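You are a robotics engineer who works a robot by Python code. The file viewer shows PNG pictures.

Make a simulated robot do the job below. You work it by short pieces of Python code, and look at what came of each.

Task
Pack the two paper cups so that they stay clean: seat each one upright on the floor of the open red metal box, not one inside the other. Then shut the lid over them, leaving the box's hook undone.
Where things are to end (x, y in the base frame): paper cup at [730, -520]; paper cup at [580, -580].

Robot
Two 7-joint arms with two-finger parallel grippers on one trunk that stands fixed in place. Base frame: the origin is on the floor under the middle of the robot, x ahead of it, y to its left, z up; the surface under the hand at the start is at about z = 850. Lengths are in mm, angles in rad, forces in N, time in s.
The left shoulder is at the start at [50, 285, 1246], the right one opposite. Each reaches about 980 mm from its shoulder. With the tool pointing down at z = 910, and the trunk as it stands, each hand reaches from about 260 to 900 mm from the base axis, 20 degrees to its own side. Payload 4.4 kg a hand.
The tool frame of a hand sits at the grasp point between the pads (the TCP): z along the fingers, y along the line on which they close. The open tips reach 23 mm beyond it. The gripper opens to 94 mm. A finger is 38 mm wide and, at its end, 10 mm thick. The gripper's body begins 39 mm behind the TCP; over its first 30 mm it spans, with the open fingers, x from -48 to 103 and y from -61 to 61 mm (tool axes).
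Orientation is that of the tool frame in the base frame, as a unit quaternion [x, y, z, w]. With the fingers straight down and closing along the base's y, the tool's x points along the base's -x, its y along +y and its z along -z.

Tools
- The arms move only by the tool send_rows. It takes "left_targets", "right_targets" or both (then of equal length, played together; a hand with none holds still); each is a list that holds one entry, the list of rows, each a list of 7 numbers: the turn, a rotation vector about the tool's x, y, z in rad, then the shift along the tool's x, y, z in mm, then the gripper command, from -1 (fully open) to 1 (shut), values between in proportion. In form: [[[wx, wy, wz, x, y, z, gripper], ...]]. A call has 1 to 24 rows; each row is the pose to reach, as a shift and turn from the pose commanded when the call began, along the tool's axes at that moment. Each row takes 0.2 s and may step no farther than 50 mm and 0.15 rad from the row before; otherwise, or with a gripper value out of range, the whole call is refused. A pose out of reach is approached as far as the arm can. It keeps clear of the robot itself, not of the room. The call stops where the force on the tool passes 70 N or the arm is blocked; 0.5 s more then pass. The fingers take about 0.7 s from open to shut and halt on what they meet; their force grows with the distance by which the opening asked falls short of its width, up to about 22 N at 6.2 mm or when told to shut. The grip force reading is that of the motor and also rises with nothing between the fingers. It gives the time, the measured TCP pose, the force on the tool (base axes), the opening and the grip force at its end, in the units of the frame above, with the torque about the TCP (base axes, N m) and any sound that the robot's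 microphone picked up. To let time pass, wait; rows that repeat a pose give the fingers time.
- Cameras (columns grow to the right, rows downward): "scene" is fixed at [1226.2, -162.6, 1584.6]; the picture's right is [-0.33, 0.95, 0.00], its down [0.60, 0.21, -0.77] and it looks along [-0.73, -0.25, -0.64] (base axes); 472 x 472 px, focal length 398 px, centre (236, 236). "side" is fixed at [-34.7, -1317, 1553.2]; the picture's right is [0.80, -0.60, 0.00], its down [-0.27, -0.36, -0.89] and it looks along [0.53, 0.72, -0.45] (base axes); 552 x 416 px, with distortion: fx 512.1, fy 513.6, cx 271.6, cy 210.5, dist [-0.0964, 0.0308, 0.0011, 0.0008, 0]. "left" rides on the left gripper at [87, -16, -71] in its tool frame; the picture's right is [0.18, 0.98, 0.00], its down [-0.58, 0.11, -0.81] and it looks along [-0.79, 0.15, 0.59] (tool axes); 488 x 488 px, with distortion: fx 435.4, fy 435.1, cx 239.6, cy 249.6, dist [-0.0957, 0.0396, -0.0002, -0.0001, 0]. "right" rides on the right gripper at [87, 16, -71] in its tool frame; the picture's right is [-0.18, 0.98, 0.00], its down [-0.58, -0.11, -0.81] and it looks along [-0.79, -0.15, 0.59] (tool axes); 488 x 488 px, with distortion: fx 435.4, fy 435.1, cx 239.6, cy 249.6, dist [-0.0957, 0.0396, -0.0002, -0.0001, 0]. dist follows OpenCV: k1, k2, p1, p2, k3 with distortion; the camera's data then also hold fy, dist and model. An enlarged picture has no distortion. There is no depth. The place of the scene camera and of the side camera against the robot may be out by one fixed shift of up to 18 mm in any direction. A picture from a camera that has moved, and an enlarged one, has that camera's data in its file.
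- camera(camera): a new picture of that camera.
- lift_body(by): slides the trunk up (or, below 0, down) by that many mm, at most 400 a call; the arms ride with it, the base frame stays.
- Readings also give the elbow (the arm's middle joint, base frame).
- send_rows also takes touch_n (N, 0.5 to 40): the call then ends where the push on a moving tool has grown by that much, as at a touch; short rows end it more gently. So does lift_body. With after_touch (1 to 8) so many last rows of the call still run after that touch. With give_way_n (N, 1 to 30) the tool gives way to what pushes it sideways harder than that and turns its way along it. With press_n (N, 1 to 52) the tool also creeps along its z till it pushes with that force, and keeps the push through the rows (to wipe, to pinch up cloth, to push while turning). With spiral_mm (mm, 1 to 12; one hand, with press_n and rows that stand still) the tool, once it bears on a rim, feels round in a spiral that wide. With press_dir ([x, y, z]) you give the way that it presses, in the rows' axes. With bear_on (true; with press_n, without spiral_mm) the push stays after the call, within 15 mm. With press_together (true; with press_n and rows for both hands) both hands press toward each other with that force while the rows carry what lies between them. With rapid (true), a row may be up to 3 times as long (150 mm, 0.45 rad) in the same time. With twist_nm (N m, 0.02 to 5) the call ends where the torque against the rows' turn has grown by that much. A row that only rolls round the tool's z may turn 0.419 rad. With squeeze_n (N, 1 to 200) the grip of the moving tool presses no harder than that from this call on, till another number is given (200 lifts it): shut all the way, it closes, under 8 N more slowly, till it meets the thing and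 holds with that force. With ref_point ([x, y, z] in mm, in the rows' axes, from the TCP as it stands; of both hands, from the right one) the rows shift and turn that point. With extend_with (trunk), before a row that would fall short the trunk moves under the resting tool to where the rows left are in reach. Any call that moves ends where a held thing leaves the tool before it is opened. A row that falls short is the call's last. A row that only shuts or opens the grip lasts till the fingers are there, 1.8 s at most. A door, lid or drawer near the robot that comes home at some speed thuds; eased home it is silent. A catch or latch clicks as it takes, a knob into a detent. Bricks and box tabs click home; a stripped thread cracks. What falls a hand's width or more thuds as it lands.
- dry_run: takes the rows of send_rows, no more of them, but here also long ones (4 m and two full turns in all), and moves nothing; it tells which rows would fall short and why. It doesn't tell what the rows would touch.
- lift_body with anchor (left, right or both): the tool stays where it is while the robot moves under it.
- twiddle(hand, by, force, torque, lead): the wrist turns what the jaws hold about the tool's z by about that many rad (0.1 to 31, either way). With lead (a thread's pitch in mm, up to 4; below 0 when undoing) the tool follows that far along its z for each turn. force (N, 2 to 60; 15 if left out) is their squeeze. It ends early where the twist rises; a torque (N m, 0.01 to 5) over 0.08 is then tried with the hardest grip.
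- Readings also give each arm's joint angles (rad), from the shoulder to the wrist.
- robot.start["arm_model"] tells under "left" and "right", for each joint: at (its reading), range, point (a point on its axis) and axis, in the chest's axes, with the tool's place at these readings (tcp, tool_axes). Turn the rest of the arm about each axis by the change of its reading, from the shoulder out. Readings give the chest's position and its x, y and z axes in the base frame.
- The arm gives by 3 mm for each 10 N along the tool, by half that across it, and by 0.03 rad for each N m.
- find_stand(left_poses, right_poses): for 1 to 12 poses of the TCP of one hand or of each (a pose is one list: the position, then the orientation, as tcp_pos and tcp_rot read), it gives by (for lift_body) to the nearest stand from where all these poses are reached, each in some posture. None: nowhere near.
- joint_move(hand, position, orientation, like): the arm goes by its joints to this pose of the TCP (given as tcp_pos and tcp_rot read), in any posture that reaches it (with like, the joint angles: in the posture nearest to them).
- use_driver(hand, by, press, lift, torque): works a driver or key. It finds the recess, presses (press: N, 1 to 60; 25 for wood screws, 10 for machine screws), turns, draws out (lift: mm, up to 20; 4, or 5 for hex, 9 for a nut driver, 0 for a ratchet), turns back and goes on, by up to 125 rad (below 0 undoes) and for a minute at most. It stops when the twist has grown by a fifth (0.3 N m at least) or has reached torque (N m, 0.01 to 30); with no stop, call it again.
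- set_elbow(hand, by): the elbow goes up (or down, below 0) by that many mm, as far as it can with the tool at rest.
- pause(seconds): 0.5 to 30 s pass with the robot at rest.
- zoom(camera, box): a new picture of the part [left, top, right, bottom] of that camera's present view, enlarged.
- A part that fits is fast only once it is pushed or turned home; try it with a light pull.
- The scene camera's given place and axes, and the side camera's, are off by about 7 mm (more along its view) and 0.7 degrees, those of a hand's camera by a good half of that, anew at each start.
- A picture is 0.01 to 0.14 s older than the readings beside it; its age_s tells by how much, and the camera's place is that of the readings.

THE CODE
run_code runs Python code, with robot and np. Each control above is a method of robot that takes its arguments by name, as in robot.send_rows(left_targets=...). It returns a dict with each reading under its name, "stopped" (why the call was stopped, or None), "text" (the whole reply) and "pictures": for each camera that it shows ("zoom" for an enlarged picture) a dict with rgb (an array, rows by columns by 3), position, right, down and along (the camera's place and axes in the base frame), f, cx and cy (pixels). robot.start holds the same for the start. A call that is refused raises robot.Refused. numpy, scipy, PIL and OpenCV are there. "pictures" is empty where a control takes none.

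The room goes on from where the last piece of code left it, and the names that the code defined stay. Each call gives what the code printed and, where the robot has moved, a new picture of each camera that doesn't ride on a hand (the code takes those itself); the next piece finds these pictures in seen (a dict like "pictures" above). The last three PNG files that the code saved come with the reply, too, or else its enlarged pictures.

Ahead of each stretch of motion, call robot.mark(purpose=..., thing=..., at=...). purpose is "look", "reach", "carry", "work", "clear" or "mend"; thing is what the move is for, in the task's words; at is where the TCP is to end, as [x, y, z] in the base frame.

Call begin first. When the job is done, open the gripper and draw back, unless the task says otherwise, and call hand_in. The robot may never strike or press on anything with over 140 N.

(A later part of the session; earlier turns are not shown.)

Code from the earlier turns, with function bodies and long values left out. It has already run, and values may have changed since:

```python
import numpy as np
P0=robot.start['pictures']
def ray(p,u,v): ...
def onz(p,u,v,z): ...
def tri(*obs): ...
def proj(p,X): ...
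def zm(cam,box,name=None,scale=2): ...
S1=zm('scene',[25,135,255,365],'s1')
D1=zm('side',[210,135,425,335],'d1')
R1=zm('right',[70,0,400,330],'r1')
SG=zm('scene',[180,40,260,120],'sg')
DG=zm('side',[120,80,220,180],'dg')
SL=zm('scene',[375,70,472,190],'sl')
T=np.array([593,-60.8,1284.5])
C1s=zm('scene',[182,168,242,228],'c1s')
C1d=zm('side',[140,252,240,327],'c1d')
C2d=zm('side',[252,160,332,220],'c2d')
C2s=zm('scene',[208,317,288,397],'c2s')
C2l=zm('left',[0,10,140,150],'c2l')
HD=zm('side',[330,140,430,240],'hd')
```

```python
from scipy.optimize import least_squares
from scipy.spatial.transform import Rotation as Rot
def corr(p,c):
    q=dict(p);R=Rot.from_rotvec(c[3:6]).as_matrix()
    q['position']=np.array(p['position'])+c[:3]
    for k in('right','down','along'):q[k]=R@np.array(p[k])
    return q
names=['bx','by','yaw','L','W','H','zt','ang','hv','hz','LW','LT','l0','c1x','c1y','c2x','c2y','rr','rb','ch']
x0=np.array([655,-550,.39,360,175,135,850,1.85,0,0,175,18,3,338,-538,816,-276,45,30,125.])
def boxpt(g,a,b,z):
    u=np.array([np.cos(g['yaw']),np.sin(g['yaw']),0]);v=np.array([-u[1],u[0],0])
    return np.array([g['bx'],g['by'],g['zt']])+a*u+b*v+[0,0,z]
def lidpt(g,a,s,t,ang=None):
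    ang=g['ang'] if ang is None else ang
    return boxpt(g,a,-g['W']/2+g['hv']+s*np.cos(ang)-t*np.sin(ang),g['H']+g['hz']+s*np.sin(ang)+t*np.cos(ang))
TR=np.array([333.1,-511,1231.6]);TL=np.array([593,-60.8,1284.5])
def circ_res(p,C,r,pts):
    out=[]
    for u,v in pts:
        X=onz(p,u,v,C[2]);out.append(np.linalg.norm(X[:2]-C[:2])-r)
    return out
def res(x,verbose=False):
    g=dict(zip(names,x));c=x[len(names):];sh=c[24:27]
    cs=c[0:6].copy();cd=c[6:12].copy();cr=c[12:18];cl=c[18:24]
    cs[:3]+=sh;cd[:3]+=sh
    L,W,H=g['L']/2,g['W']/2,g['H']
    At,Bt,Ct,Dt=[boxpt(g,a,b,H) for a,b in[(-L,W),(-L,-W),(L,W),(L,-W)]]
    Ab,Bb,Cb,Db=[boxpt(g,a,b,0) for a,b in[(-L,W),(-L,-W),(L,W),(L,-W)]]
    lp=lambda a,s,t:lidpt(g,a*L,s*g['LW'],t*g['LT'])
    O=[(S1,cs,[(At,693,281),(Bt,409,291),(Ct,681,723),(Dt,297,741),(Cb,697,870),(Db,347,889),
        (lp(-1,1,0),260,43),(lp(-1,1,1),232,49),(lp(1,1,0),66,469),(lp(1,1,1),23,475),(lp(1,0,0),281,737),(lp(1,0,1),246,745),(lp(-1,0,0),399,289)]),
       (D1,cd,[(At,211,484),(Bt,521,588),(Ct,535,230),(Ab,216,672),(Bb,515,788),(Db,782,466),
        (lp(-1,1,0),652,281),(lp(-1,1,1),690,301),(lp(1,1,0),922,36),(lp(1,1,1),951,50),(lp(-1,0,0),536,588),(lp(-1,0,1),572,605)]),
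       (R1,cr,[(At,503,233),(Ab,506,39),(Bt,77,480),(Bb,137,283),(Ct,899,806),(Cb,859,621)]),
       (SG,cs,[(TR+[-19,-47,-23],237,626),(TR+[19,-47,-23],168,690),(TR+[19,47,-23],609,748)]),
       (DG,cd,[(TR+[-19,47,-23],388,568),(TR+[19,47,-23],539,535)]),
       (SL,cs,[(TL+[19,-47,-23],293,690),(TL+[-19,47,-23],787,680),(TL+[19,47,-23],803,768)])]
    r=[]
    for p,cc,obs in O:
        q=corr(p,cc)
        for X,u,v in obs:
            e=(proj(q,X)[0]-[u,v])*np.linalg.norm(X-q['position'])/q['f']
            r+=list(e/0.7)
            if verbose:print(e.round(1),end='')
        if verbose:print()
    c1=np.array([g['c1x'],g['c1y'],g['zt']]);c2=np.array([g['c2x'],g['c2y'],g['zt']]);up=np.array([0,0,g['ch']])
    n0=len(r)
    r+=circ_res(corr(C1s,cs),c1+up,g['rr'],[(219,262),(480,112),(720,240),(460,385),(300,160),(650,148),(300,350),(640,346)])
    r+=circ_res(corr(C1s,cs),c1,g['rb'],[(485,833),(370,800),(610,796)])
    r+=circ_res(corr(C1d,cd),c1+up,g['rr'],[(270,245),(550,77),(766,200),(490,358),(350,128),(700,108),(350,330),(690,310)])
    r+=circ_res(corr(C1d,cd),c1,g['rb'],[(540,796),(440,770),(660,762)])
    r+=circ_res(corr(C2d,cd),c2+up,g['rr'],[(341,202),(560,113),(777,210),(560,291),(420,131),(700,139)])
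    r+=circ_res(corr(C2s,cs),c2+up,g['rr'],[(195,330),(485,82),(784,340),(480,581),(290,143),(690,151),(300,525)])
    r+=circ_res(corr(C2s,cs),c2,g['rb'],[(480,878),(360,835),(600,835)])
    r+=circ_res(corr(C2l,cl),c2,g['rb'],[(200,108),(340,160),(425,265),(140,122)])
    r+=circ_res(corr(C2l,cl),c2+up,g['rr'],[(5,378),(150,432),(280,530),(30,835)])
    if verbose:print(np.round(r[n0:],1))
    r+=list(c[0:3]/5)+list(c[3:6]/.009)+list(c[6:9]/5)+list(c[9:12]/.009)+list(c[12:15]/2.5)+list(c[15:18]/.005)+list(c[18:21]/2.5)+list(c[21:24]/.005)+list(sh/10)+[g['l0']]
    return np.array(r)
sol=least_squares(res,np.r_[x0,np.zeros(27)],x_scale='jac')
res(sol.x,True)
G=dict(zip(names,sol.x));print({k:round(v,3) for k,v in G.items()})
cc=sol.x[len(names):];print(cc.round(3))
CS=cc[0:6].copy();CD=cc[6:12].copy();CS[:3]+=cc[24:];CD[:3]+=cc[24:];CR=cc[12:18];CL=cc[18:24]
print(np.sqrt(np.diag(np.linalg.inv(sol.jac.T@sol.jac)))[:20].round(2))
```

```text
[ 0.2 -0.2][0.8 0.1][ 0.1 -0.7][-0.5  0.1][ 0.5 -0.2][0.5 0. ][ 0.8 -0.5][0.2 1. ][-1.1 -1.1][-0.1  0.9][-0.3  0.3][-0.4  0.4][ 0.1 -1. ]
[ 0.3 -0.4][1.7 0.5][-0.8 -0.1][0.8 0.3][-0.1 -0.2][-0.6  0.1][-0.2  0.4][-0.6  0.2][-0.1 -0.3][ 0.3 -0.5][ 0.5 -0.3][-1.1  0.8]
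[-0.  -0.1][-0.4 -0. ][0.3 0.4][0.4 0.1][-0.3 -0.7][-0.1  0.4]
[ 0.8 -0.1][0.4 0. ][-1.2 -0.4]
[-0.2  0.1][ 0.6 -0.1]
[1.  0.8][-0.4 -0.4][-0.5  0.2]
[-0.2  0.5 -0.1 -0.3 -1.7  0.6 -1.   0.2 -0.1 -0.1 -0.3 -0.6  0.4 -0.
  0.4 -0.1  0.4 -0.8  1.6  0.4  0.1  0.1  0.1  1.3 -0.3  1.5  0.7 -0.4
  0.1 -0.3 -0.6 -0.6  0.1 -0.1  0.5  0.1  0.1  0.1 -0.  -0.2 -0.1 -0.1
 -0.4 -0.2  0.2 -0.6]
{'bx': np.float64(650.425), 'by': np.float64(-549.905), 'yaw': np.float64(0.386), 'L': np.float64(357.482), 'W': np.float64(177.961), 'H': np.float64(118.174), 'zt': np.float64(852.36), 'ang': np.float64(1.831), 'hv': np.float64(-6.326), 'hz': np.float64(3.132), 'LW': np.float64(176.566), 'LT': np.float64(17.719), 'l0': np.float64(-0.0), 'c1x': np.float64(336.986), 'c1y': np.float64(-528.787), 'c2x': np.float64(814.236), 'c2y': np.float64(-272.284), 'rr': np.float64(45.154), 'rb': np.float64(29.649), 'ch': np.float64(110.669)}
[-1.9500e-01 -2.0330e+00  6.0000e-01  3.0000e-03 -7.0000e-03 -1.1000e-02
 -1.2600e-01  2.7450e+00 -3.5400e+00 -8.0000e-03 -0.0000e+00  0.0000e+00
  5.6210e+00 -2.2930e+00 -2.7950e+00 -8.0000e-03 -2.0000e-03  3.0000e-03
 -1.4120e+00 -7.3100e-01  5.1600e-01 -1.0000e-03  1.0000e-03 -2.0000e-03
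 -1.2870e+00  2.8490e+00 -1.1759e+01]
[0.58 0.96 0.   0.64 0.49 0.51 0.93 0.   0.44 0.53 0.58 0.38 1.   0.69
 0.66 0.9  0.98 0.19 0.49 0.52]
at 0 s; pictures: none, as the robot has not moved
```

```python
U=np.array([np.cos(G['yaw']),np.sin(G['yaw']),0]);V=np.array([-U[1],U[0],0]);ZZ=np.array([0,0,1.])
BC=np.array([G['bx'],G['by'],G['zt']])
HG=lidpt(G,0,0,0)
def tobox(X):d=np.array(X)-BC;return np.array([d@U,d@V,d[2]]).round(1)
def tolid(X,ang=None):
    ang=G['ang'] if ang is None else ang
    d=np.array(X)-HG;s=V*np.cos(ang)+ZZ*np.sin(ang);n=-V*np.sin(ang)+ZZ*np.cos(ang)
    return np.array([d@U,d@s,d@n]).round(1)
def onplane(p,u,v,P,n):
    o,d=ray(p,u,v);return o+d*((P-o)@n)/(d@n)
a=G['ang'];Sd=V*np.cos(a)+ZZ*np.sin(a);Nd=-V*np.sin(a)+ZZ*np.cos(a)
hd=corr(HD,CD)
f1=onplane(hd,394,669,HG+Nd*G['LT'],Nd);f2=onplane(hd,571,487,HG+Nd*G['LT'],Nd)
print('feet',tolid(f1),tolid(f2))
s0=(tolid(f1)[1]+tolid(f2)[1])/2
for uv in [(535,730),(688,548),(610,645),(588,628),(633,662)]:
    print(uv,tolid(onplane(hd,*uv,HG+Sd*s0,Sd)))
print('bar dia',np.hypot(45,34)*np.linalg.norm(f1-hd['position'])/hd['f'])
X,e=tri((hd,590,197),(corr(S1,CS),148,192));print('peg tip',tolid(X),e)
s1=corr(S1,CS);r1=corr(R1,CR)
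for nm,a_,b_ in [('hook a',(703,425),(712,487)),('hook b',(705,508),(760,530)),('tab',(748,449),(791,452))]:
    X,e=tri((s1,*a_),(r1,*b_));print(nm,tobox(X),e)
sc=corr(P0['scene'],CS);sd=corr(P0['side'],CD)
print('glass foot',[onz(sd,u,v,852).round() for u,v in[(222,179),(330,184),(550,197)]])
print('table edge',[onz(sc,u,v,852).round() for u,v in[(160,110),(410,390)]])
print('post top',tri((sd,219,60),(sc,445,300)))
print('tray',[onz(sd,u,v,870).round() for u,v in[(425,282),(440,400),(550,290)]])
for k in [(580,-580,852),(730,-520,852)]:print(tobox(k))
HK=zm('right',[280,115,370,205],'hk')
GL=zm('scene',[300,240,472,412],'gl')
```

```text
feet [-54.1  84.4  17.7] [69.5 82.2 17.7]
(535, 730) [-46.9  83.3  53.5]
(688, 548) [66.7 83.3 52.5]
(610, 645) [ 4.7 83.3 53.8]
(588, 628) [ 7.1 83.3 46.7]
(633, 662) [ 2.5 83.3 61. ]
bar dia 13.88233168979387
peg tip [-1.000e-01  1.934e+02  7.000e+00] [0.2, 0.2]
hook a [-48.1  95.9 108.1] [0.0, 0.0]
hook b [ 0.8 96.3 88. ] [0.0, 0.0]
tab [-38.1 122.6  96.6] [1.2, 1.2]
glass foot [array([763.,  34., 852.]), array([1026., -207.,  852.]), array([1535., -692.,  852.])]
table edge [array([ -324., -1039.,   852.]), array([741.,  32., 852.])]
post top (array([ 789.7,    9.1, 1208.8]), [45.0, 45.0])
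tray [array([ 810., -760.,  870.]), array([ 555., -997.,  870.]), array([1014., -953.,  870.])]
[-76.6  -1.4  -0.4]
[85.  -2.3 -0.4]
at 0 s; pictures: hk.png, gl.png
```

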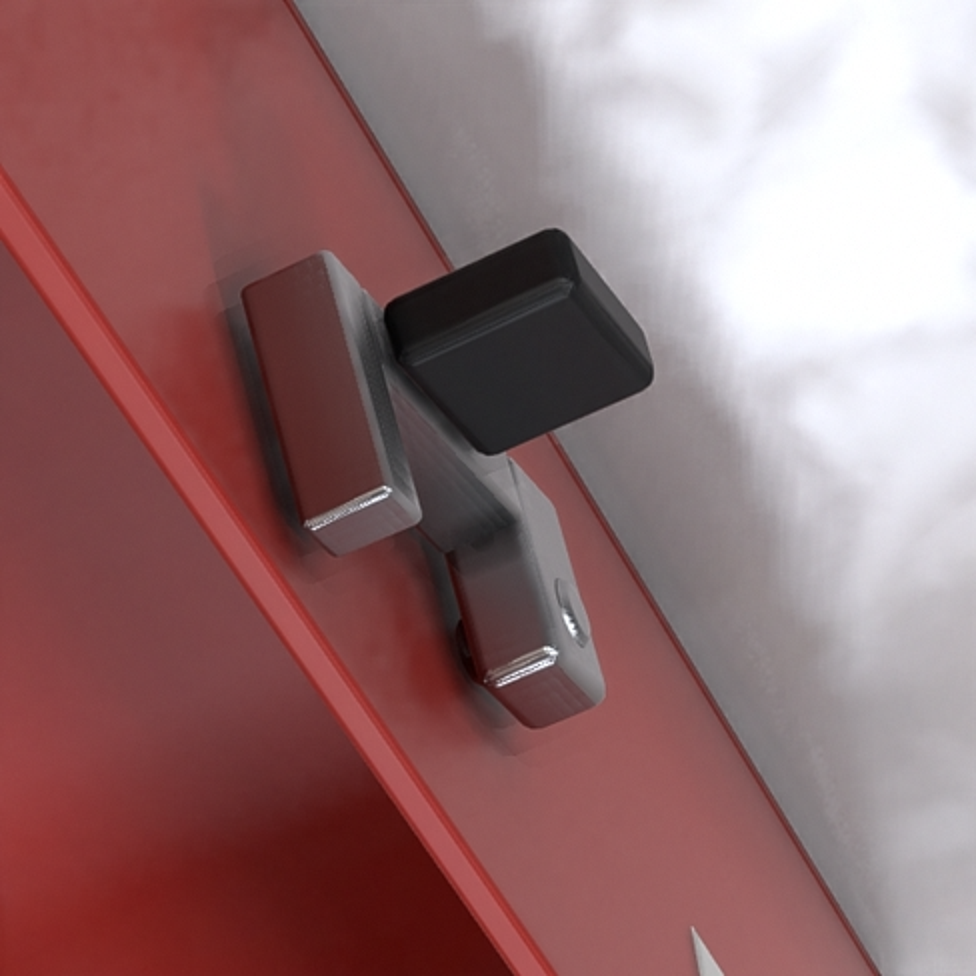

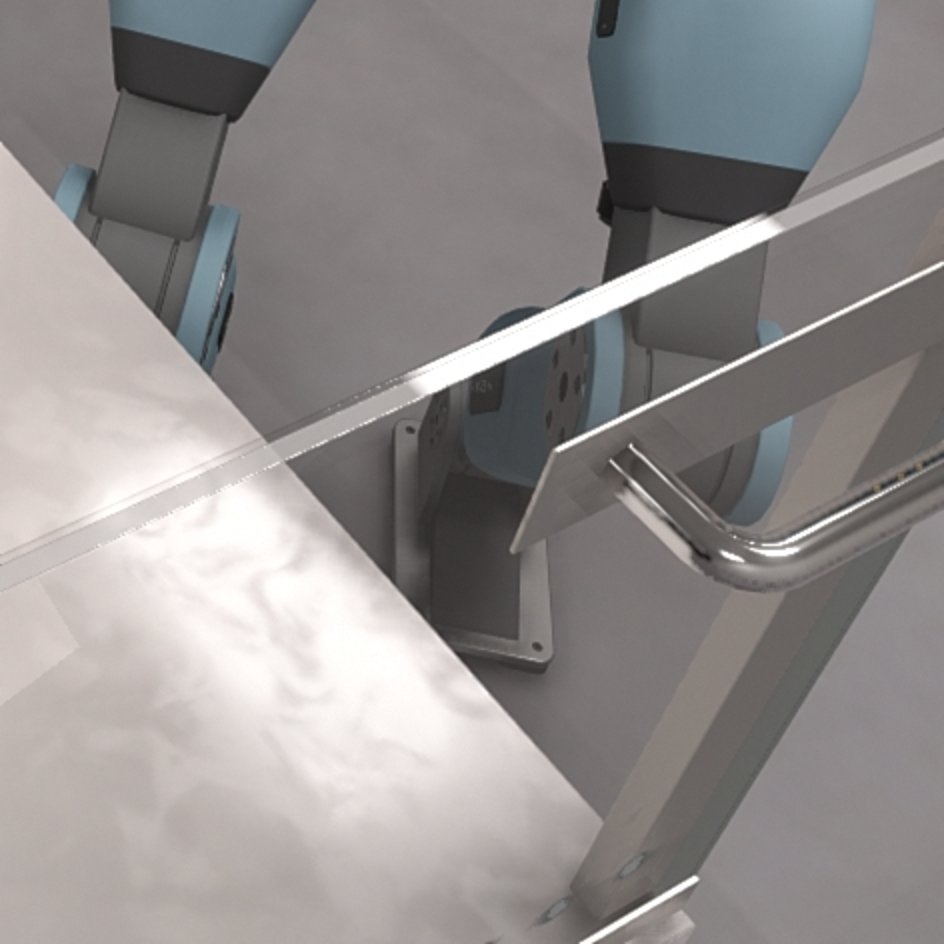

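```python
AM=robot.start['arm_model']['right']
q0=np.array(AM['at']);PT=np.array(AM['point']);AX=np.array(AM['axis']);AX/=np.linalg.norm(AX,axis=1)[:,None];RG=np.array(AM['range'])
TA=np.array(AM['tool_axes']).T;TA=Rot.from_matrix(TA).as_matrix();TC=np.array(AM['tcp'])
CH=np.array(robot.start['chest position'])
def fk(q,ch=CH):
    R=np.eye(3);t=np.zeros(3);pts=[]
    for i in range(7):
        pts.append(R@PT[i]+t+ch)
        Ri=Rot.from_rotvec(AX[i]*(q[i]-q0[i])).as_matrix()
        t=t+R@(PT[i]-Ri@PT[i]);R=R@Ri
    return R@TC+t+ch,R@TA,np.array(pts)
print(fk(q0)[0],fk(q0)[2].round())
for e in [0.035,0.2,0.4,0.6,.8]:
    q=q0.copy();q[3]=e;p=fk(q)[2];print(e,np.linalg.norm(p[5]-p[1]))
def mat(qt):return Rot.from_quat(qt).as_matrix()
def quat(R):return [float(x) for x in Rot.from_matrix(R).as_quat()]
def down(yaw):return Rot.from_euler('z',yaw).as_matrix()@np.diag([-1.,1,-1])
HS,HT=88.3,55.0
def lidaxes(a):return V*np.cos(a)+ZZ*np.sin(a),-V*np.sin(a)+ZZ*np.cos(a)
def barpt(a,u):s,n=lidaxes(a);return HG+u*U+HS*s+HT*n
def handpose(a,phi,beta,u,flip=False,off=8):
    r=V*np.cos(phi)+ZZ*np.sin(phi)
    z=-np.cos(beta)*r+np.sin(beta)*U
    x=-(np.cos(beta)*U+np.sin(beta)*r)
    if flip:x=-x
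    R=np.c_[x,np.cross(z,x),z]
    return barpt(a,u)-off*z,R
def boxpts(x0,x1,y0,y1,z0,z1,n=4):
    return np.array([[x,y,z] for x in np.linspace(x0,x1,n) for y in np.linspace(y0,y1,n) for z in np.linspace(z0,z1,n)])
def gripper_pts(w):
    h=w/2
    return {'finger':np.r_[boxpts(-19,19,h,h+10,5,23),boxpts(-19,19,-h-10,-h,5,23),boxpts(-20,20,h,h+14,-39,5),boxpts(-20,20,-h-14,-h,-39,5)],
     'body':boxpts(-27,27,-52,52,-95,-39),'back':boxpts(-48,-27,-19,19,-90,-45),'cam':boxpts(70,112,-2,36,-100,-55)}
def lidclear(p,R,a,w):
    out={};s,n=lidaxes(a)
    for k,pts in gripper_pts(w).items():
        X=pts@R.T+p-HG;L=np.c_[X@U,X@s,X@n]
        d=np.maximum(np.abs(L-[0,G['LW']/2,G['LT']/2])-[G['L']/2,G['LW']/2,G['LT']/2],0)
        out[k]=round(float(np.linalg.norm(d,axis=1).min()),1)
    return out
a=G['ang']
for beta in (20,30,40,50,60):
  for phi in (125,135,145,155):
    p,R=handpose(a,np.radians(phi),np.radians(beta),-30)
    w=p-161*R[:,2]
    p2,R2=handpose(a,np.radians(phi),np.radians(beta),-30,True)
    print(beta,phi,w.round(),round(np.linalg.norm(w-fk(q0)[2][1])),round(np.linalg.norm((w-fk(q0)[2][1])[:2])),lidclear(p,R,a,30),lidclear(p2,R2,a,30)['cam'])
```

```text
[ 332.7 -510.5 1231.2] [[  49. -209. 1247.]
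 [  49. -285. 1247.]
 [  16. -384. 1317.]
 [ -42. -620. 1483.]
 [  83. -596. 1461.]
 [ 333. -510. 1393.]
 [ 333. -510. 1338.]]
0.035 820.583755938708
0.2 819.9089520336045
0.4 811.6213386284466
0.6 795.2292788865626
0.8 770.8968751107777
20 125 [ 668. -826. 1175.] 825 822 {'finger': 6.7, 'body': 0.4, 'back': 39.7, 'cam': 10.7} 64.0
20 135 [ 676. -846. 1157.] 846 841 {'finger': 5.3, 'body': 9.8, 'back': 50.4, 'cam': 16.6} 77.2
20 145 [ 683. -862. 1136.] 864 857 {'finger': 4.9, 'body': 20.0, 'back': 60.8, 'cam': 23.2} 89.3
20 155 [ 688. -875. 1112.] 880 870 {'finger': 5.4, 'body': 30.7, 'back': 70.4, 'cam': 30.2} 99.8
30 125 [ 640. -829. 1165.] 808 804 {'finger': 6.1, 'body': 0.0, 'back': 39.8, 'cam': 3.0} 66.2
30 135 [ 648. -847. 1148.] 827 822 {'finger': 4.4, 'body': 5.9, 'back': 50.6, 'cam': 5.4} 80.5
30 145 [ 654. -863. 1129.] 845 837 {'finger': 3.7, 'body': 15.0, 'back': 61.0, 'cam': 8.8} 93.4
30 155 [ 659. -874. 1107.] 860 848 {'finger': 4.0, 'body': 24.8, 'back': 70.7, 'cam': 13.1} 104.7
40 125 [ 614. -829. 1151.] 791 785 {'finger': 5.7, 'body': 0.0, 'back': 39.4, 'cam': 0.0} 67.4
40 135 [ 621. -845. 1136.] 808 801 {'finger': 3.8, 'body': 1.6, 'back': 49.9, 'cam': 0.0} 82.3
40 145 [ 626. -859. 1119.] 824 814 {'finger': 2.9, 'body': 9.5, 'back': 60.1, 'cam': 0.0} 95.8
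40 155 [ 631. -869. 1100.] 838 825 {'finger': 3.1, 'body': 18.2, 'back': 69.6, 'cam': 0.0} 107.5
50 125 [ 591. -826. 1134.] 774 766 {'finger': 5.4, 'body': 0.0, 'back': 38.2, 'cam': 0.0} 67.7
50 135 [ 596. -840. 1122.] 789 779 {'finger': 3.5, 'body': 0.0, 'back': 48.3, 'cam': 0.0} 82.7
50 145 [ 601. -851. 1107.] 803 790 {'finger': 2.6, 'body': 3.6, 'back': 58.0, 'cam': 0.0} 96.4
50 155 [ 604. -860. 1091.] 814 799 {'finger': 2.7, 'body': 11.2, 'back': 67.1, 'cam': 0.0} 108.2
60 125 [ 570. -820. 1114.] 758 747 {'finger': 4.6, 'body': 0.0, 'back': 36.6, 'cam': 0.0} 67.1
60 135 [ 574. -830. 1105.] 770 757 {'finger': 3.6, 'body': 0.0, 'back': 45.9, 'cam': 0.0} 81.7
60 145 [ 578. -839. 1093.] 781 766 {'finger': 2.7, 'body': 0.0, 'back': 54.9, 'cam': 0.0} 95.1
60 155 [ 580. -846. 1081.] 790 773 {'finger': 2.9, 'body': 4.0, 'back': 63.4, 'cam': 0.0} 106.7
at 0 s; pictures: none, as the robot has not moved
```

```python
from scipy.spatial.transform import Slerp
from scipy.interpolate import PchipInterpolator
CMD={'p':np.array(robot.start['right_tcp_pos'],float),'R':mat(robot.start['right_tcp_rot']),'g':-1.}
LAST=robot.start
def mkrows(poses):
    rows=[]
    for p,R,g in poses:
        w=Rot.from_matrix(CMD['R'].T@R).as_rotvec();s=CMD['R'].T@(np.array(p)-CMD['p'])
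        rows.append([float(x) for x in np.r_[w,s,g]])
    return rows
def show(r):
    print('t',r['clock'],'stop',r['stopped'],'pos',r['right_tcp_pos'],'rot',r['right_tcp_rot'],'F',r['right_wrist_force'],'T',r['right_torque'],'w',r['right_grip_width'],'gf',r['right_gripper_force'])
    print('  q',r['right_joint angles'],'elbow',r['right_elbow'],'chest',r['chest position'])
    for l in r['text'].split('\n'):
        if not l.startswith(('left_','right_','clock','chest','trunk')):print('  |',l)
def send(poses,**kw):
    global LAST
    r=robot.send_rows(right_targets=[mkrows(poses)],**kw);LAST=r;show(r)
    if r['stopped'] is None:
        CMD['p']=np.array(poses[-1][0],float);CMD['R']=poses[-1][1]
    else:
        CMD['p']=np.array(r['right_tcp_pos'],float);CMD['R']=mat(r['right_tcp_rot'])
    CMD['g']=poses[-1][2]
    return r
def dry(poses):
    r=robot.dry_run(right_targets=[mkrows(poses)]);print(r['text']);return r
def path(wps,R1=None,g=None,vmax=42,wmax=.12,rspan=(0,1),blend=60,n=None):
    """rounded polyline from the commanded pose, eased in and out"""
    pts=[CMD['p']]+[np.array(w,float) for w in wps];R0=CMD['R'];R1=R0 if R1 is None else R1;g=CMD['g'] if g is None else g
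    dense=[pts[0]]
    for i in range(1,len(pts)-1):
        a,b,c=pts[i-1:i+2];bl=blend[i-1] if np.ndim(blend) else blend
        la,lc=np.linalg.norm(b-a),np.linalg.norm(c-b)
        A=b+(a-b)/la*min(bl,la*(0.95 if i==1 else .5));C=b+(c-b)/lc*min(bl,lc*(.95 if i==len(pts)-2 else .5))
        for t in np.linspace(0,1,15):dense.append((1-t)**2*A+2*t*(1-t)*b+t*t*C)
    dense.append(pts[-1]);dense=np.array(dense)
    s=np.r_[0,np.cumsum(np.linalg.norm(np.diff(dense,axis=0),axis=1)+1e-9)]
    rv=Rot.from_matrix(R0.T@R1).as_rotvec()
    for N in ([n] if n else range(1,60)):
        k=np.arange(N)+.5;v=np.minimum(1,np.minimum(k,N-k)/2.2);f=np.cumsum(v)/v.sum()
        P=np.array([np.interp(f*s[-1],s,dense[:,j]) for j in range(3)]).T
        fr=np.clip((f-rspan[0])/(rspan[1]-rspan[0]),0,1)
        if np.diff(np.r_[0,f]).max()*s[-1]<=vmax and np.diff(np.r_[0,fr]).max()*np.linalg.norm(rv)<=wmax:break
    return [(P[i],R0@Rot.from_rotvec(rv*fr[i]).as_matrix(),g) for i in range(N)]
RB=down(G['yaw'])
RIM=G['zt']+G['ch']
c1=np.array([G['c1x'],G['c1y'],RIM]);c2=np.array([G['c2x'],G['c2y'],RIM])
dry([(c1+[0,0,40],RB,-1),(c1+[0,0,-6],RB,-1),(c1+[0,0,150],RB,-1),([580,-580,1110],RB,-1),([580,-580,958],RB,-1),([580,-580,1060],RB,-1),(c2+[0,0,80],RB,-1),(c2+[0,0,-6],RB,-1),(c2+[0,0,150],RB,-1),([730,-520,1110],RB,-1),([730,-520,958],RB,-1)])
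robot.mark(purpose='reach',thing='paper cup',at=[float(x) for x in c1+[0,0,-6]])
r=send(path([c1+[0,0,36]],RB))
H1=zm('right',[0,0,488,488],'h1')
A1=zm('scene',[175,140,255,220],'a1')
A2=zm('side',[130,215,250,305],'a2')
```

```text
every row is in reach
t 2.1 stop None pos [338.1, -528.9, 997.1] rot [-0.19, 0.982, 0.001, 0.001] F [-0.5, 0.3, -1.3] T [0.01, -0.01, 0.0] w 93.9 gf 0.0
  q [0.204, 1.913, -0.689, 2.257, 1.55, -0.998, 0.155] elbow [39.8, -682.5, 1374.9] chest [-0.1, 0.7, 1246.0]
  | right joints allow a turn about the tool's z of: [2.793, -3.142]
at 2 s; pictures: scene, side, h1.png, a1.png, a2.png
```

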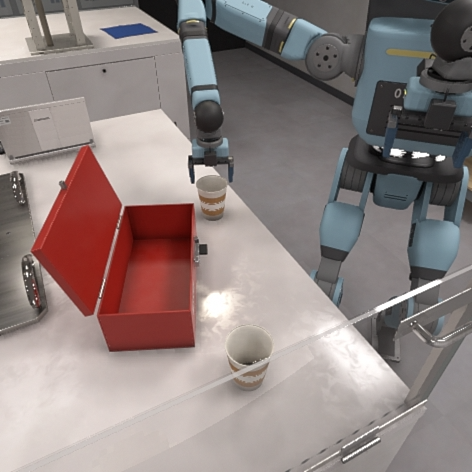

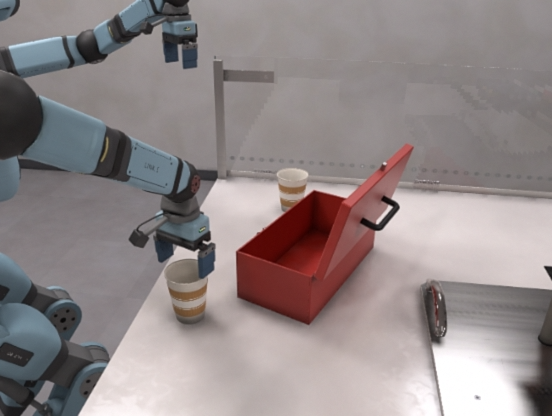

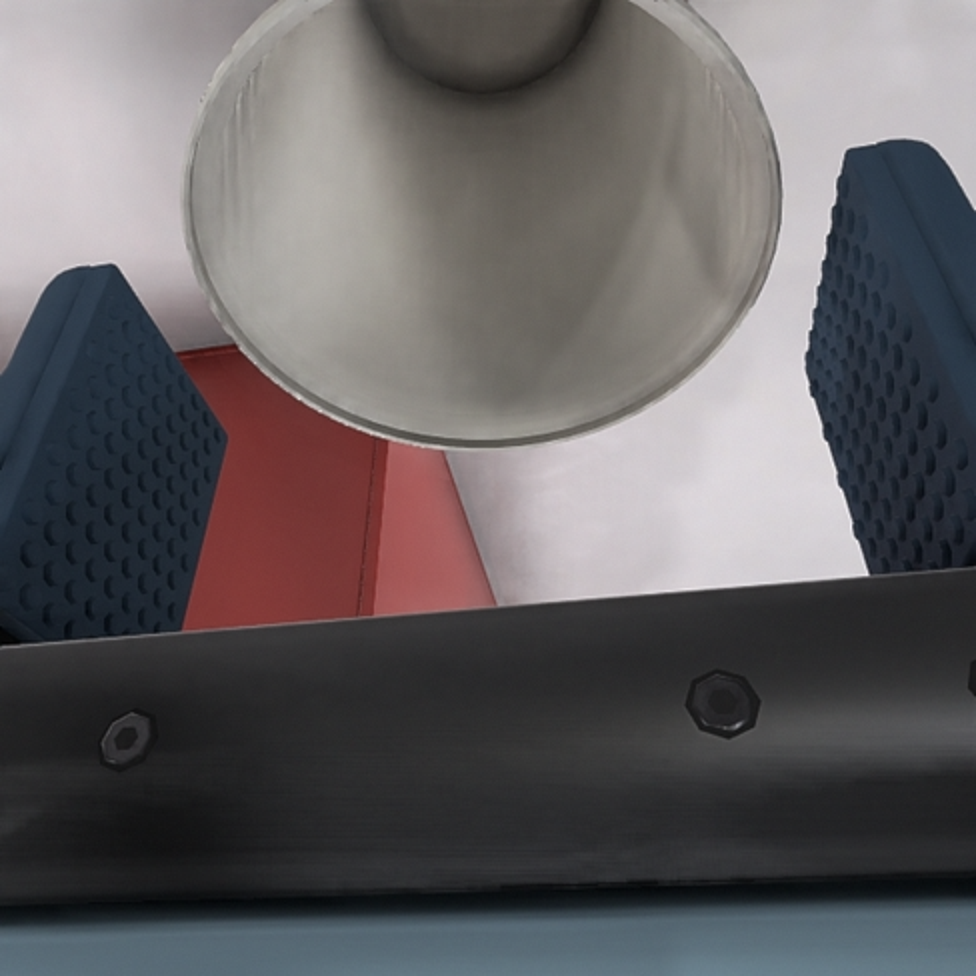

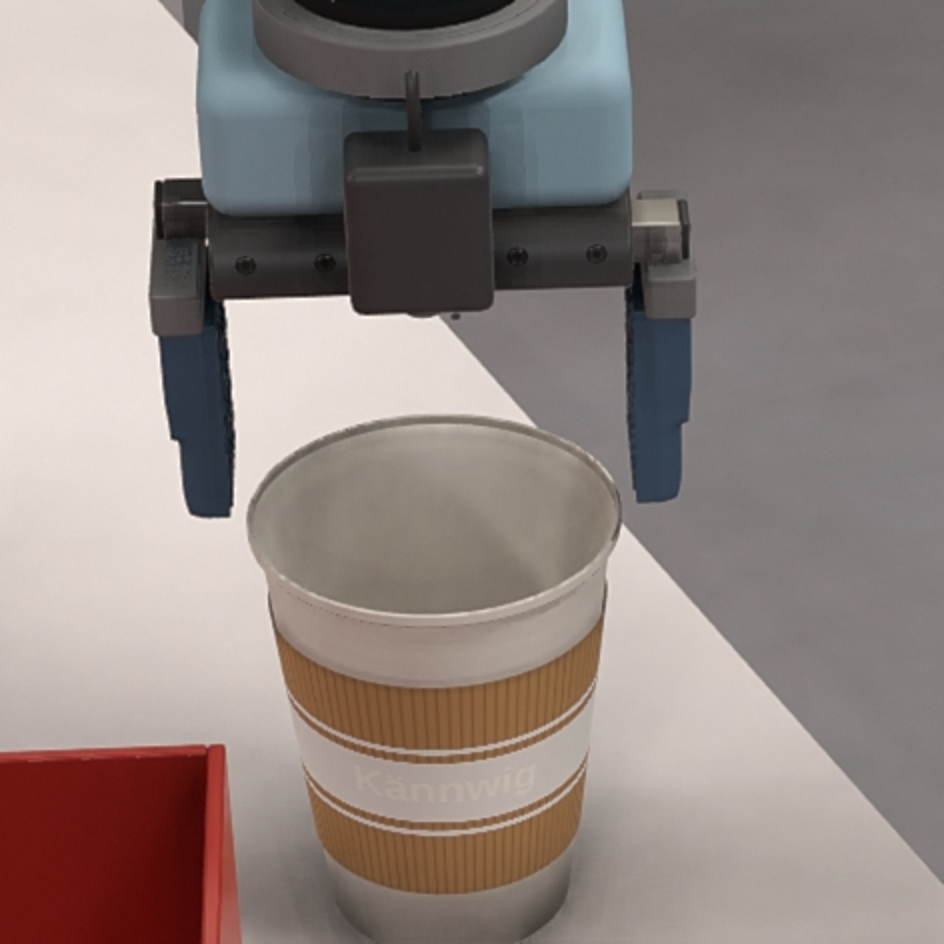

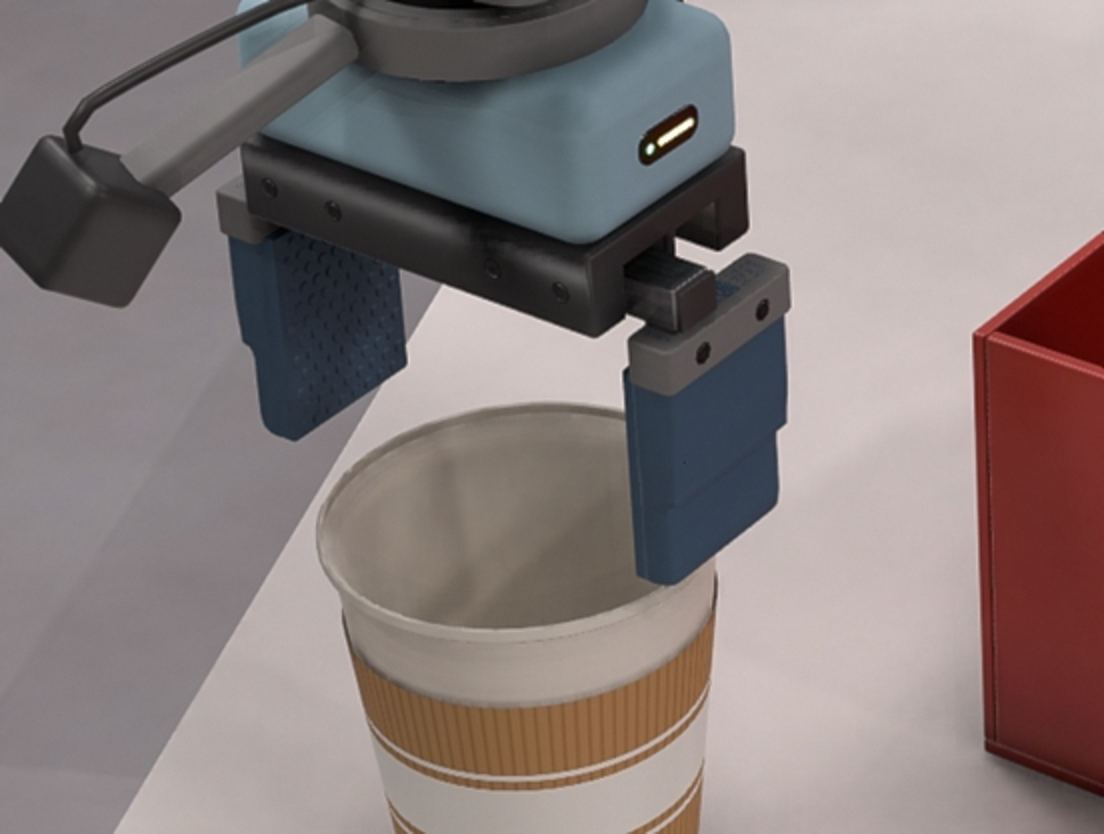

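```python
def toolpt(r,x):return np.array(r['right_tcp_pos'])+mat(r['right_tcp_rot'])@np.array(x,float)
def intool(r,X):return (mat(r['right_tcp_rot']).T@(np.array(X)-np.array(r['right_tcp_pos']))).round(1)
for nm,p in [('scene',corr(A1,CS)),('side',corr(A2,CD)),('hand',H1)]:
    print(nm,[proj(p,toolpt(r,[x,y,23]))[0].round().tolist() for x in(19,-19) for y in(-47,47)])
def fitcirc(p,pts,z,rad=None):
    X=np.array([onz(p,u,v,z)[:2] for u,v in pts])
    s=least_squares(lambda a:np.linalg.norm(X-a[:2],axis=1)-(a[2] if rad is None else rad),np.r_[X.mean(0),45])
    return s.x.round(1),np.abs(s.fun).max().round(1)
rimH=[(183,200),(215,75),(275,5),(690,5),(755,90),(783,200),(740,325),(620,420),(480,449),(330,416),(225,333)]
print(fitcirc(H1,rimH,RIM))
# hand camera calibrated on its own finger tips
def handcorr(p,r,c):
    R=mat(r['right_tcp_rot']);return corr(p,np.r_[R@c[:3],R@c[3:]])
tips=[([19,-47,23],112,263),([19,47,23],846,149),([-19,-47,23],228,437),([-19,47,23],806,368)]
R00=mat(robot.start['right_tcp_rot']);cprior=np.r_[R00.T@CR[:3],R00.T@CR[3:]]
def f(c):
    q=handcorr(H1,r,c);return np.r_[np.concatenate([(proj(q,toolpt(r,x))[0]-[u,v])/3 for x,u,v in tips]),c[:3]/3,c[3:]/.006]
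s=least_squares(f,np.zeros(6));HC=s.x;print(HC.round(3),s.fun.round(1),cprior.round(3))
cf,e=fitcirc(handcorr(H1,r,HC),rimH,RIM);print(cf,e,intool(r,[cf[0],cf[1],RIM]))
```

```text
scene [[234.0, 442.0], [625.0, 429.0], [231.0, 527.0], [632.0, 514.0]]
side [[640.0, 579.0], [303.0, 449.0], [750.0, 493.0], [418.0, 370.0]]
hand [[143.0, 298.0], [815.0, 191.0], [249.0, 460.0], [784.0, 393.0]]
(array([ 331.2, -530.6,   45.2]), np.float64(0.5))
[-8.090e+00 -1.413e+00  3.991e+00  4.000e-03 -6.000e-03 -6.000e-03] [ 0.4 -0.3 -0.3 -1.4  1.1  1.4 -1.   1.  -2.7 -0.5  1.3  0.7 -0.9 -0.9] [-5.621e+00 -2.293e+00  2.795e+00  8.000e-03 -2.000e-03 -3.000e-03]
[ 337.3 -529.1   43.8] 0.5 [ 0.9  0.1 34.1]
at 2 s; pictures: none, as the robot has not moved
```

```python
r=send(path([c1+[0,0,-6]],vmax=14),touch_n=4)
if r['stopped'] is None:
    r=send([(CMD['p'],CMD['R'],1.)],squeeze_n=5)
H2=zm('right',[0,0,488,488],'h2')
A2=zm('side',[130,230,250,330],'a2')
```

```text
t 4.4 stop None pos [337.0, -529.3, 955.2] rot [-0.19, 0.982, 0.001, 0.0] F [0.2, -0.8, 0.4] T [0.0, 0.01, -0.01] w 93.9 gf 0.0
  q [0.152, 1.831, -0.712, 2.227, 1.442, -0.977, 0.199] elbow [50.8, -692.0, 1345.4] chest [0.0, 0.5, 1246.0]
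  | right joints allow a turn about the tool's z of: [2.793, -3.142]
t 5.5 stop None pos [336.9, -529.3, 955.3] rot [-0.19, 0.982, 0.001, 0.0] F [-1.2, -0.6, 0.3] T [0.04, 0.0, 0.0] w 86.3 gf 3.7
  q [0.152, 1.831, -0.712, 2.227, 1.442, -0.977, 0.199] elbow [50.0, -693.1, 1341.4] chest [0.0, 0.5, 1246.0]
  | right joints allow a turn about the tool's z of: [2.793, -3.142]
at 6 s; pictures: scene, side, h2.png, a2.png
```

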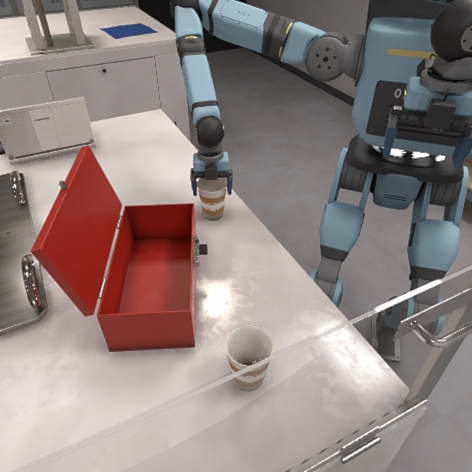

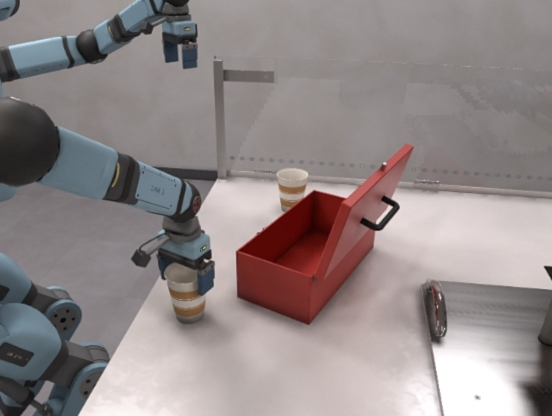

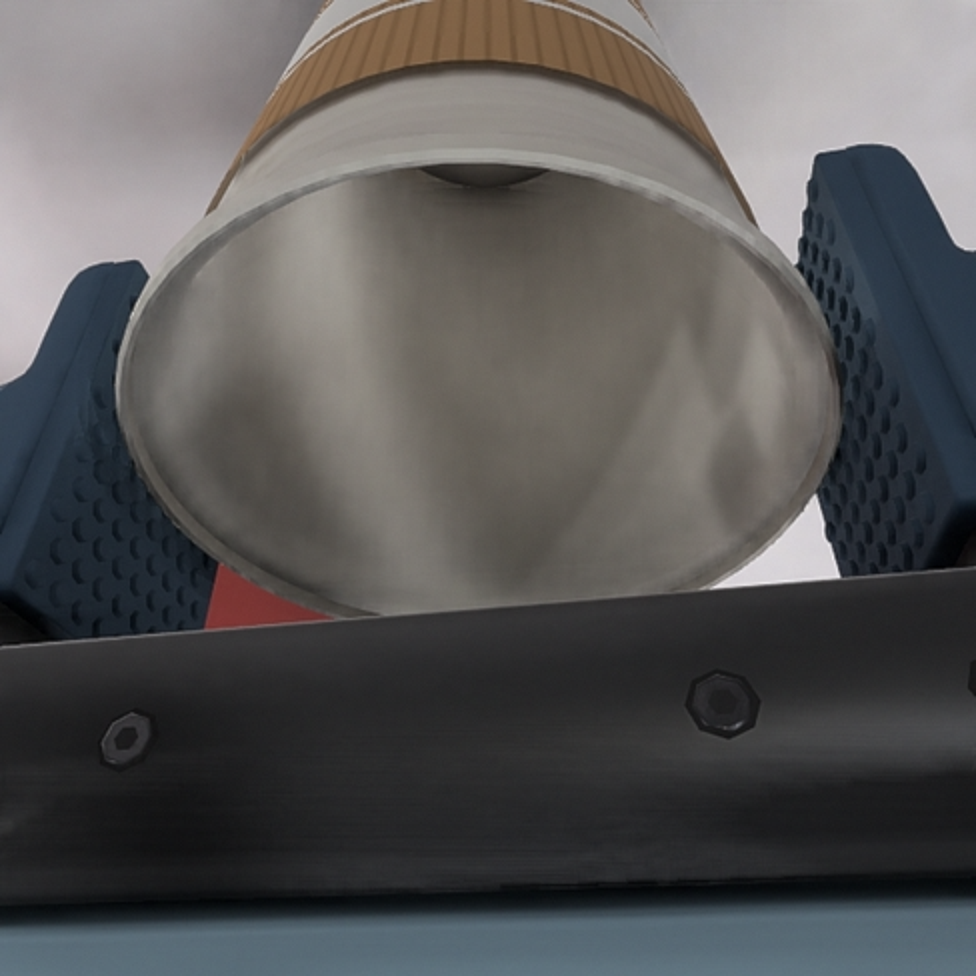

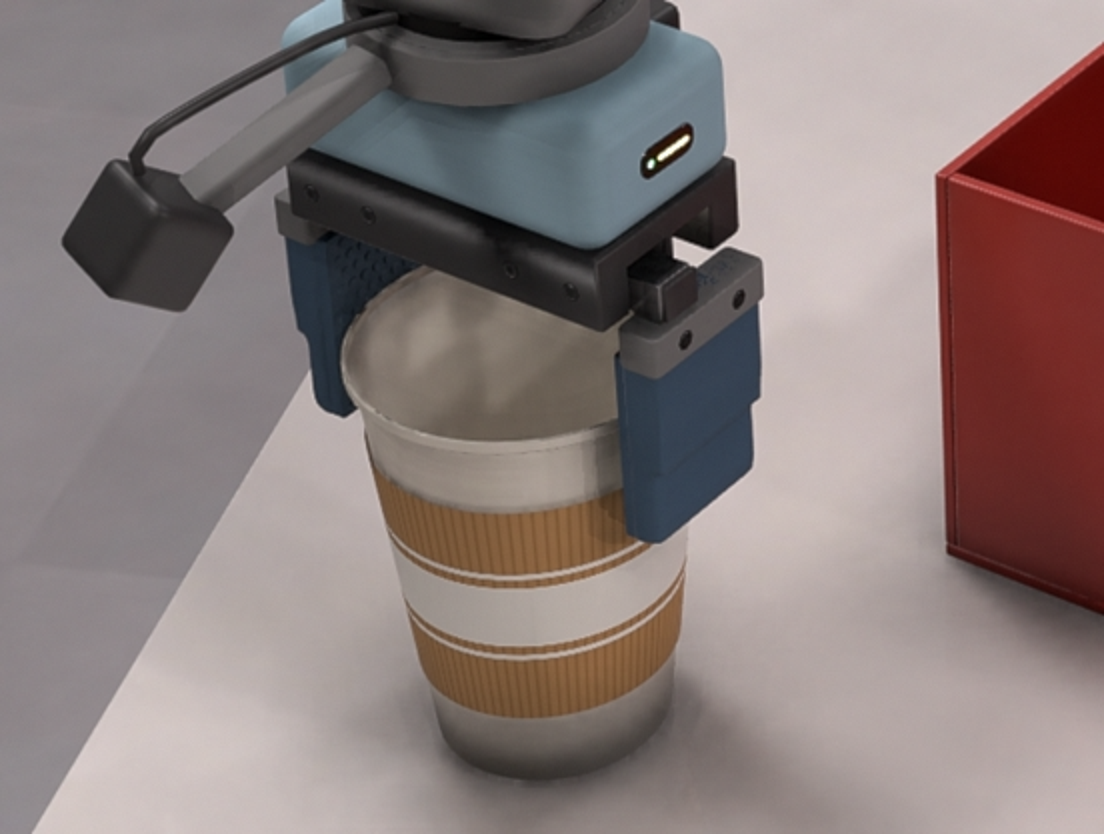

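```python
robot.mark(purpose='carry',thing='paper cup',at=[580,-580,958])
ps=path([[c1[0],c1[1],1112],[580,-580,1112],[580,-580,972]],blend=55,vmax=40)
print(len(ps),[p[0].round().tolist() for p in ps])
r=send(ps)
H3=zm('right',[0,0,488,488],'h3')
A1=zm('scene',[100,170,230,300],'a1')
```

```text
15 [[337.0, -529.0, 966.0], [337.0, -529.0, 993.0], [337.0, -529.0, 1032.0], [338.0, -529.0, 1071.0], [357.0, -533.0, 1103.0], [394.0, -541.0, 1112.0], [432.0, -549.0, 1112.0], [470.0, -557.0, 1112.0], [509.0, -565.0, 1112.0], [547.0, -573.0, 1109.0], [575.0, -579.0, 1085.0], [580.0, -580.0, 1047.0], [580.0, -580.0, 1008.0], [580.0, -580.0, 981.0], [580.0, -580.0, 972.0]]
t 9.0 stop None pos [580.8, -579.1, 969.7] rot [-0.196, 0.981, 0.0, -0.001] F [0.6, -0.3, 0.1] T [0.01, 0.0, 0.06] w 80.7 gf 3.9
  q [-0.995, 2.138, 0.401, 1.539, 1.965, -0.949, -0.164] elbow [255.1, -634.3, 1358.7] chest [-0.1, -0.2, 1248.0]
  | right joints allow a turn about the tool's z of: [3.491, -2.793]
at 9 s; pictures: scene, side, h3.png, a1.png
```

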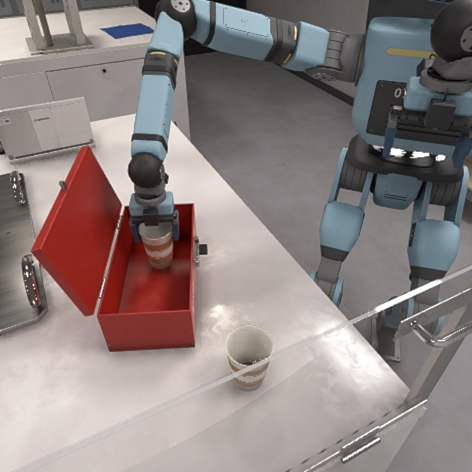

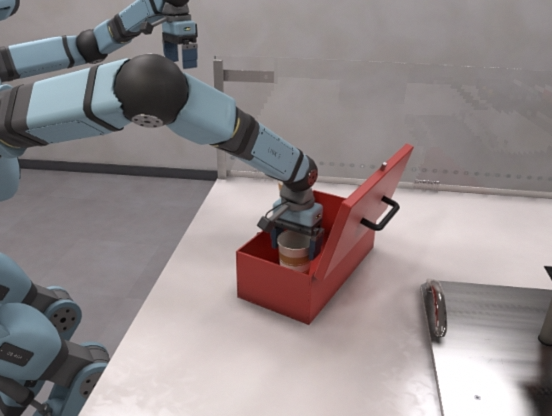

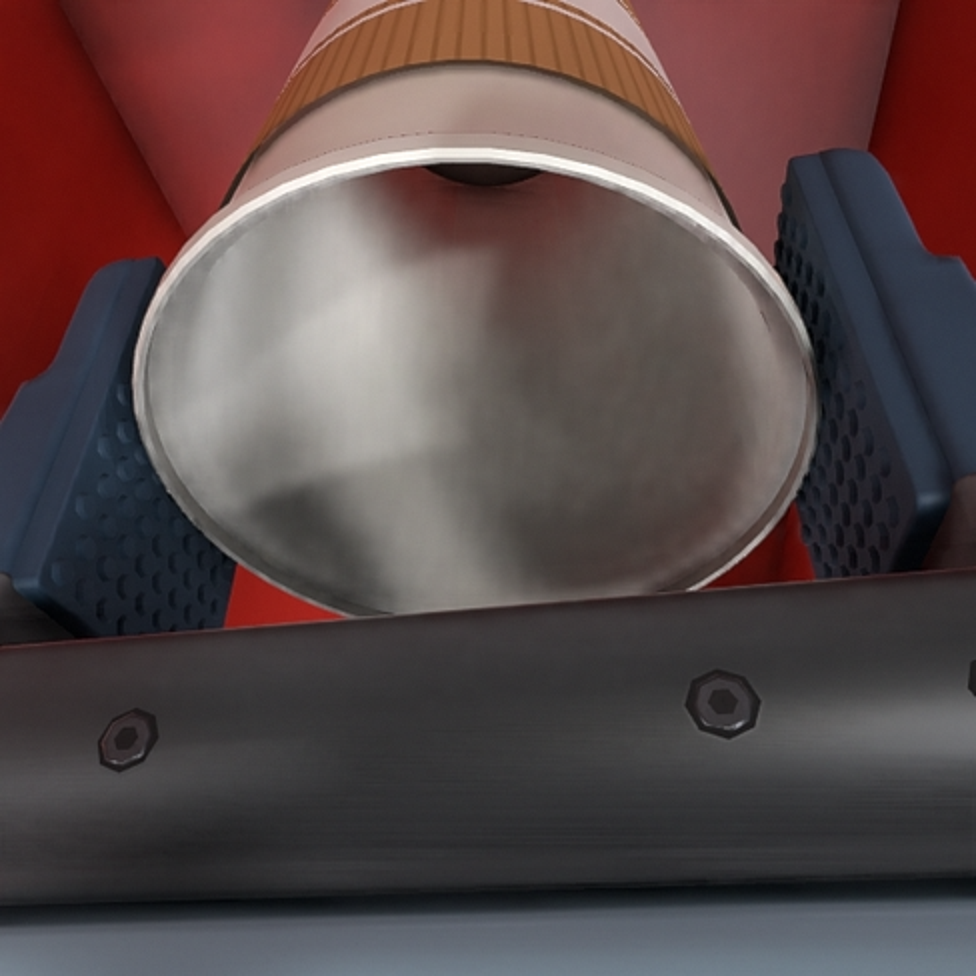

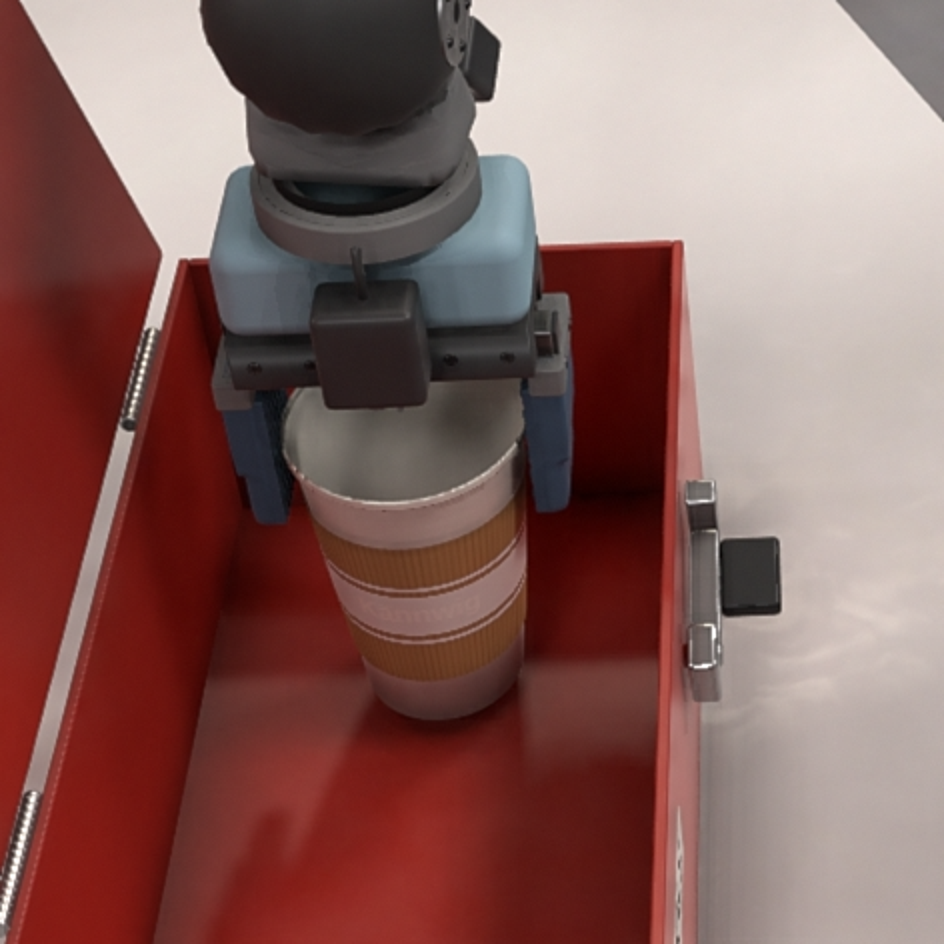

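```python
ps=[(np.array([580,-580,z],float),RB,1.) for z in (968,964,961,959,957.5,956.5)]
r=send(ps,touch_n=2,squeeze_n=3)
H3=zm('right',[0,0,488,488],'h3')
A1=zm('scene',[120,200,200,280],'a1')
```

```text
t 10.4 stop stopped in row 5 (right hand): the force on the tool changed by as much as was asked; the commanded pose now lies on the row's line, as far along as the tool got pos [581.3, -579.7, 959.7] rot [-0.194, 0.981, 0.0, 0.0] F [-0.3, -0.5, 0.5] T [0.02, 0.0, -0.03] w 80.7 gf 3.8
  q [-1.021, 2.145, 0.407, 1.529, 1.967, -0.932, -0.168] elbow [258.0, -635.9, 1354.6] chest [-0.2, -0.2, 1248.0]
  | right joints allow a turn about the tool's z of: [3.491, -2.793]
  | stopped in row 5 (right hand): the force on the tool changed by as much as was asked; the commanded pose now lies on the row's line, as far along as the tool got
at 10 s; pictures: scene, side, h3.png, a1.png
```

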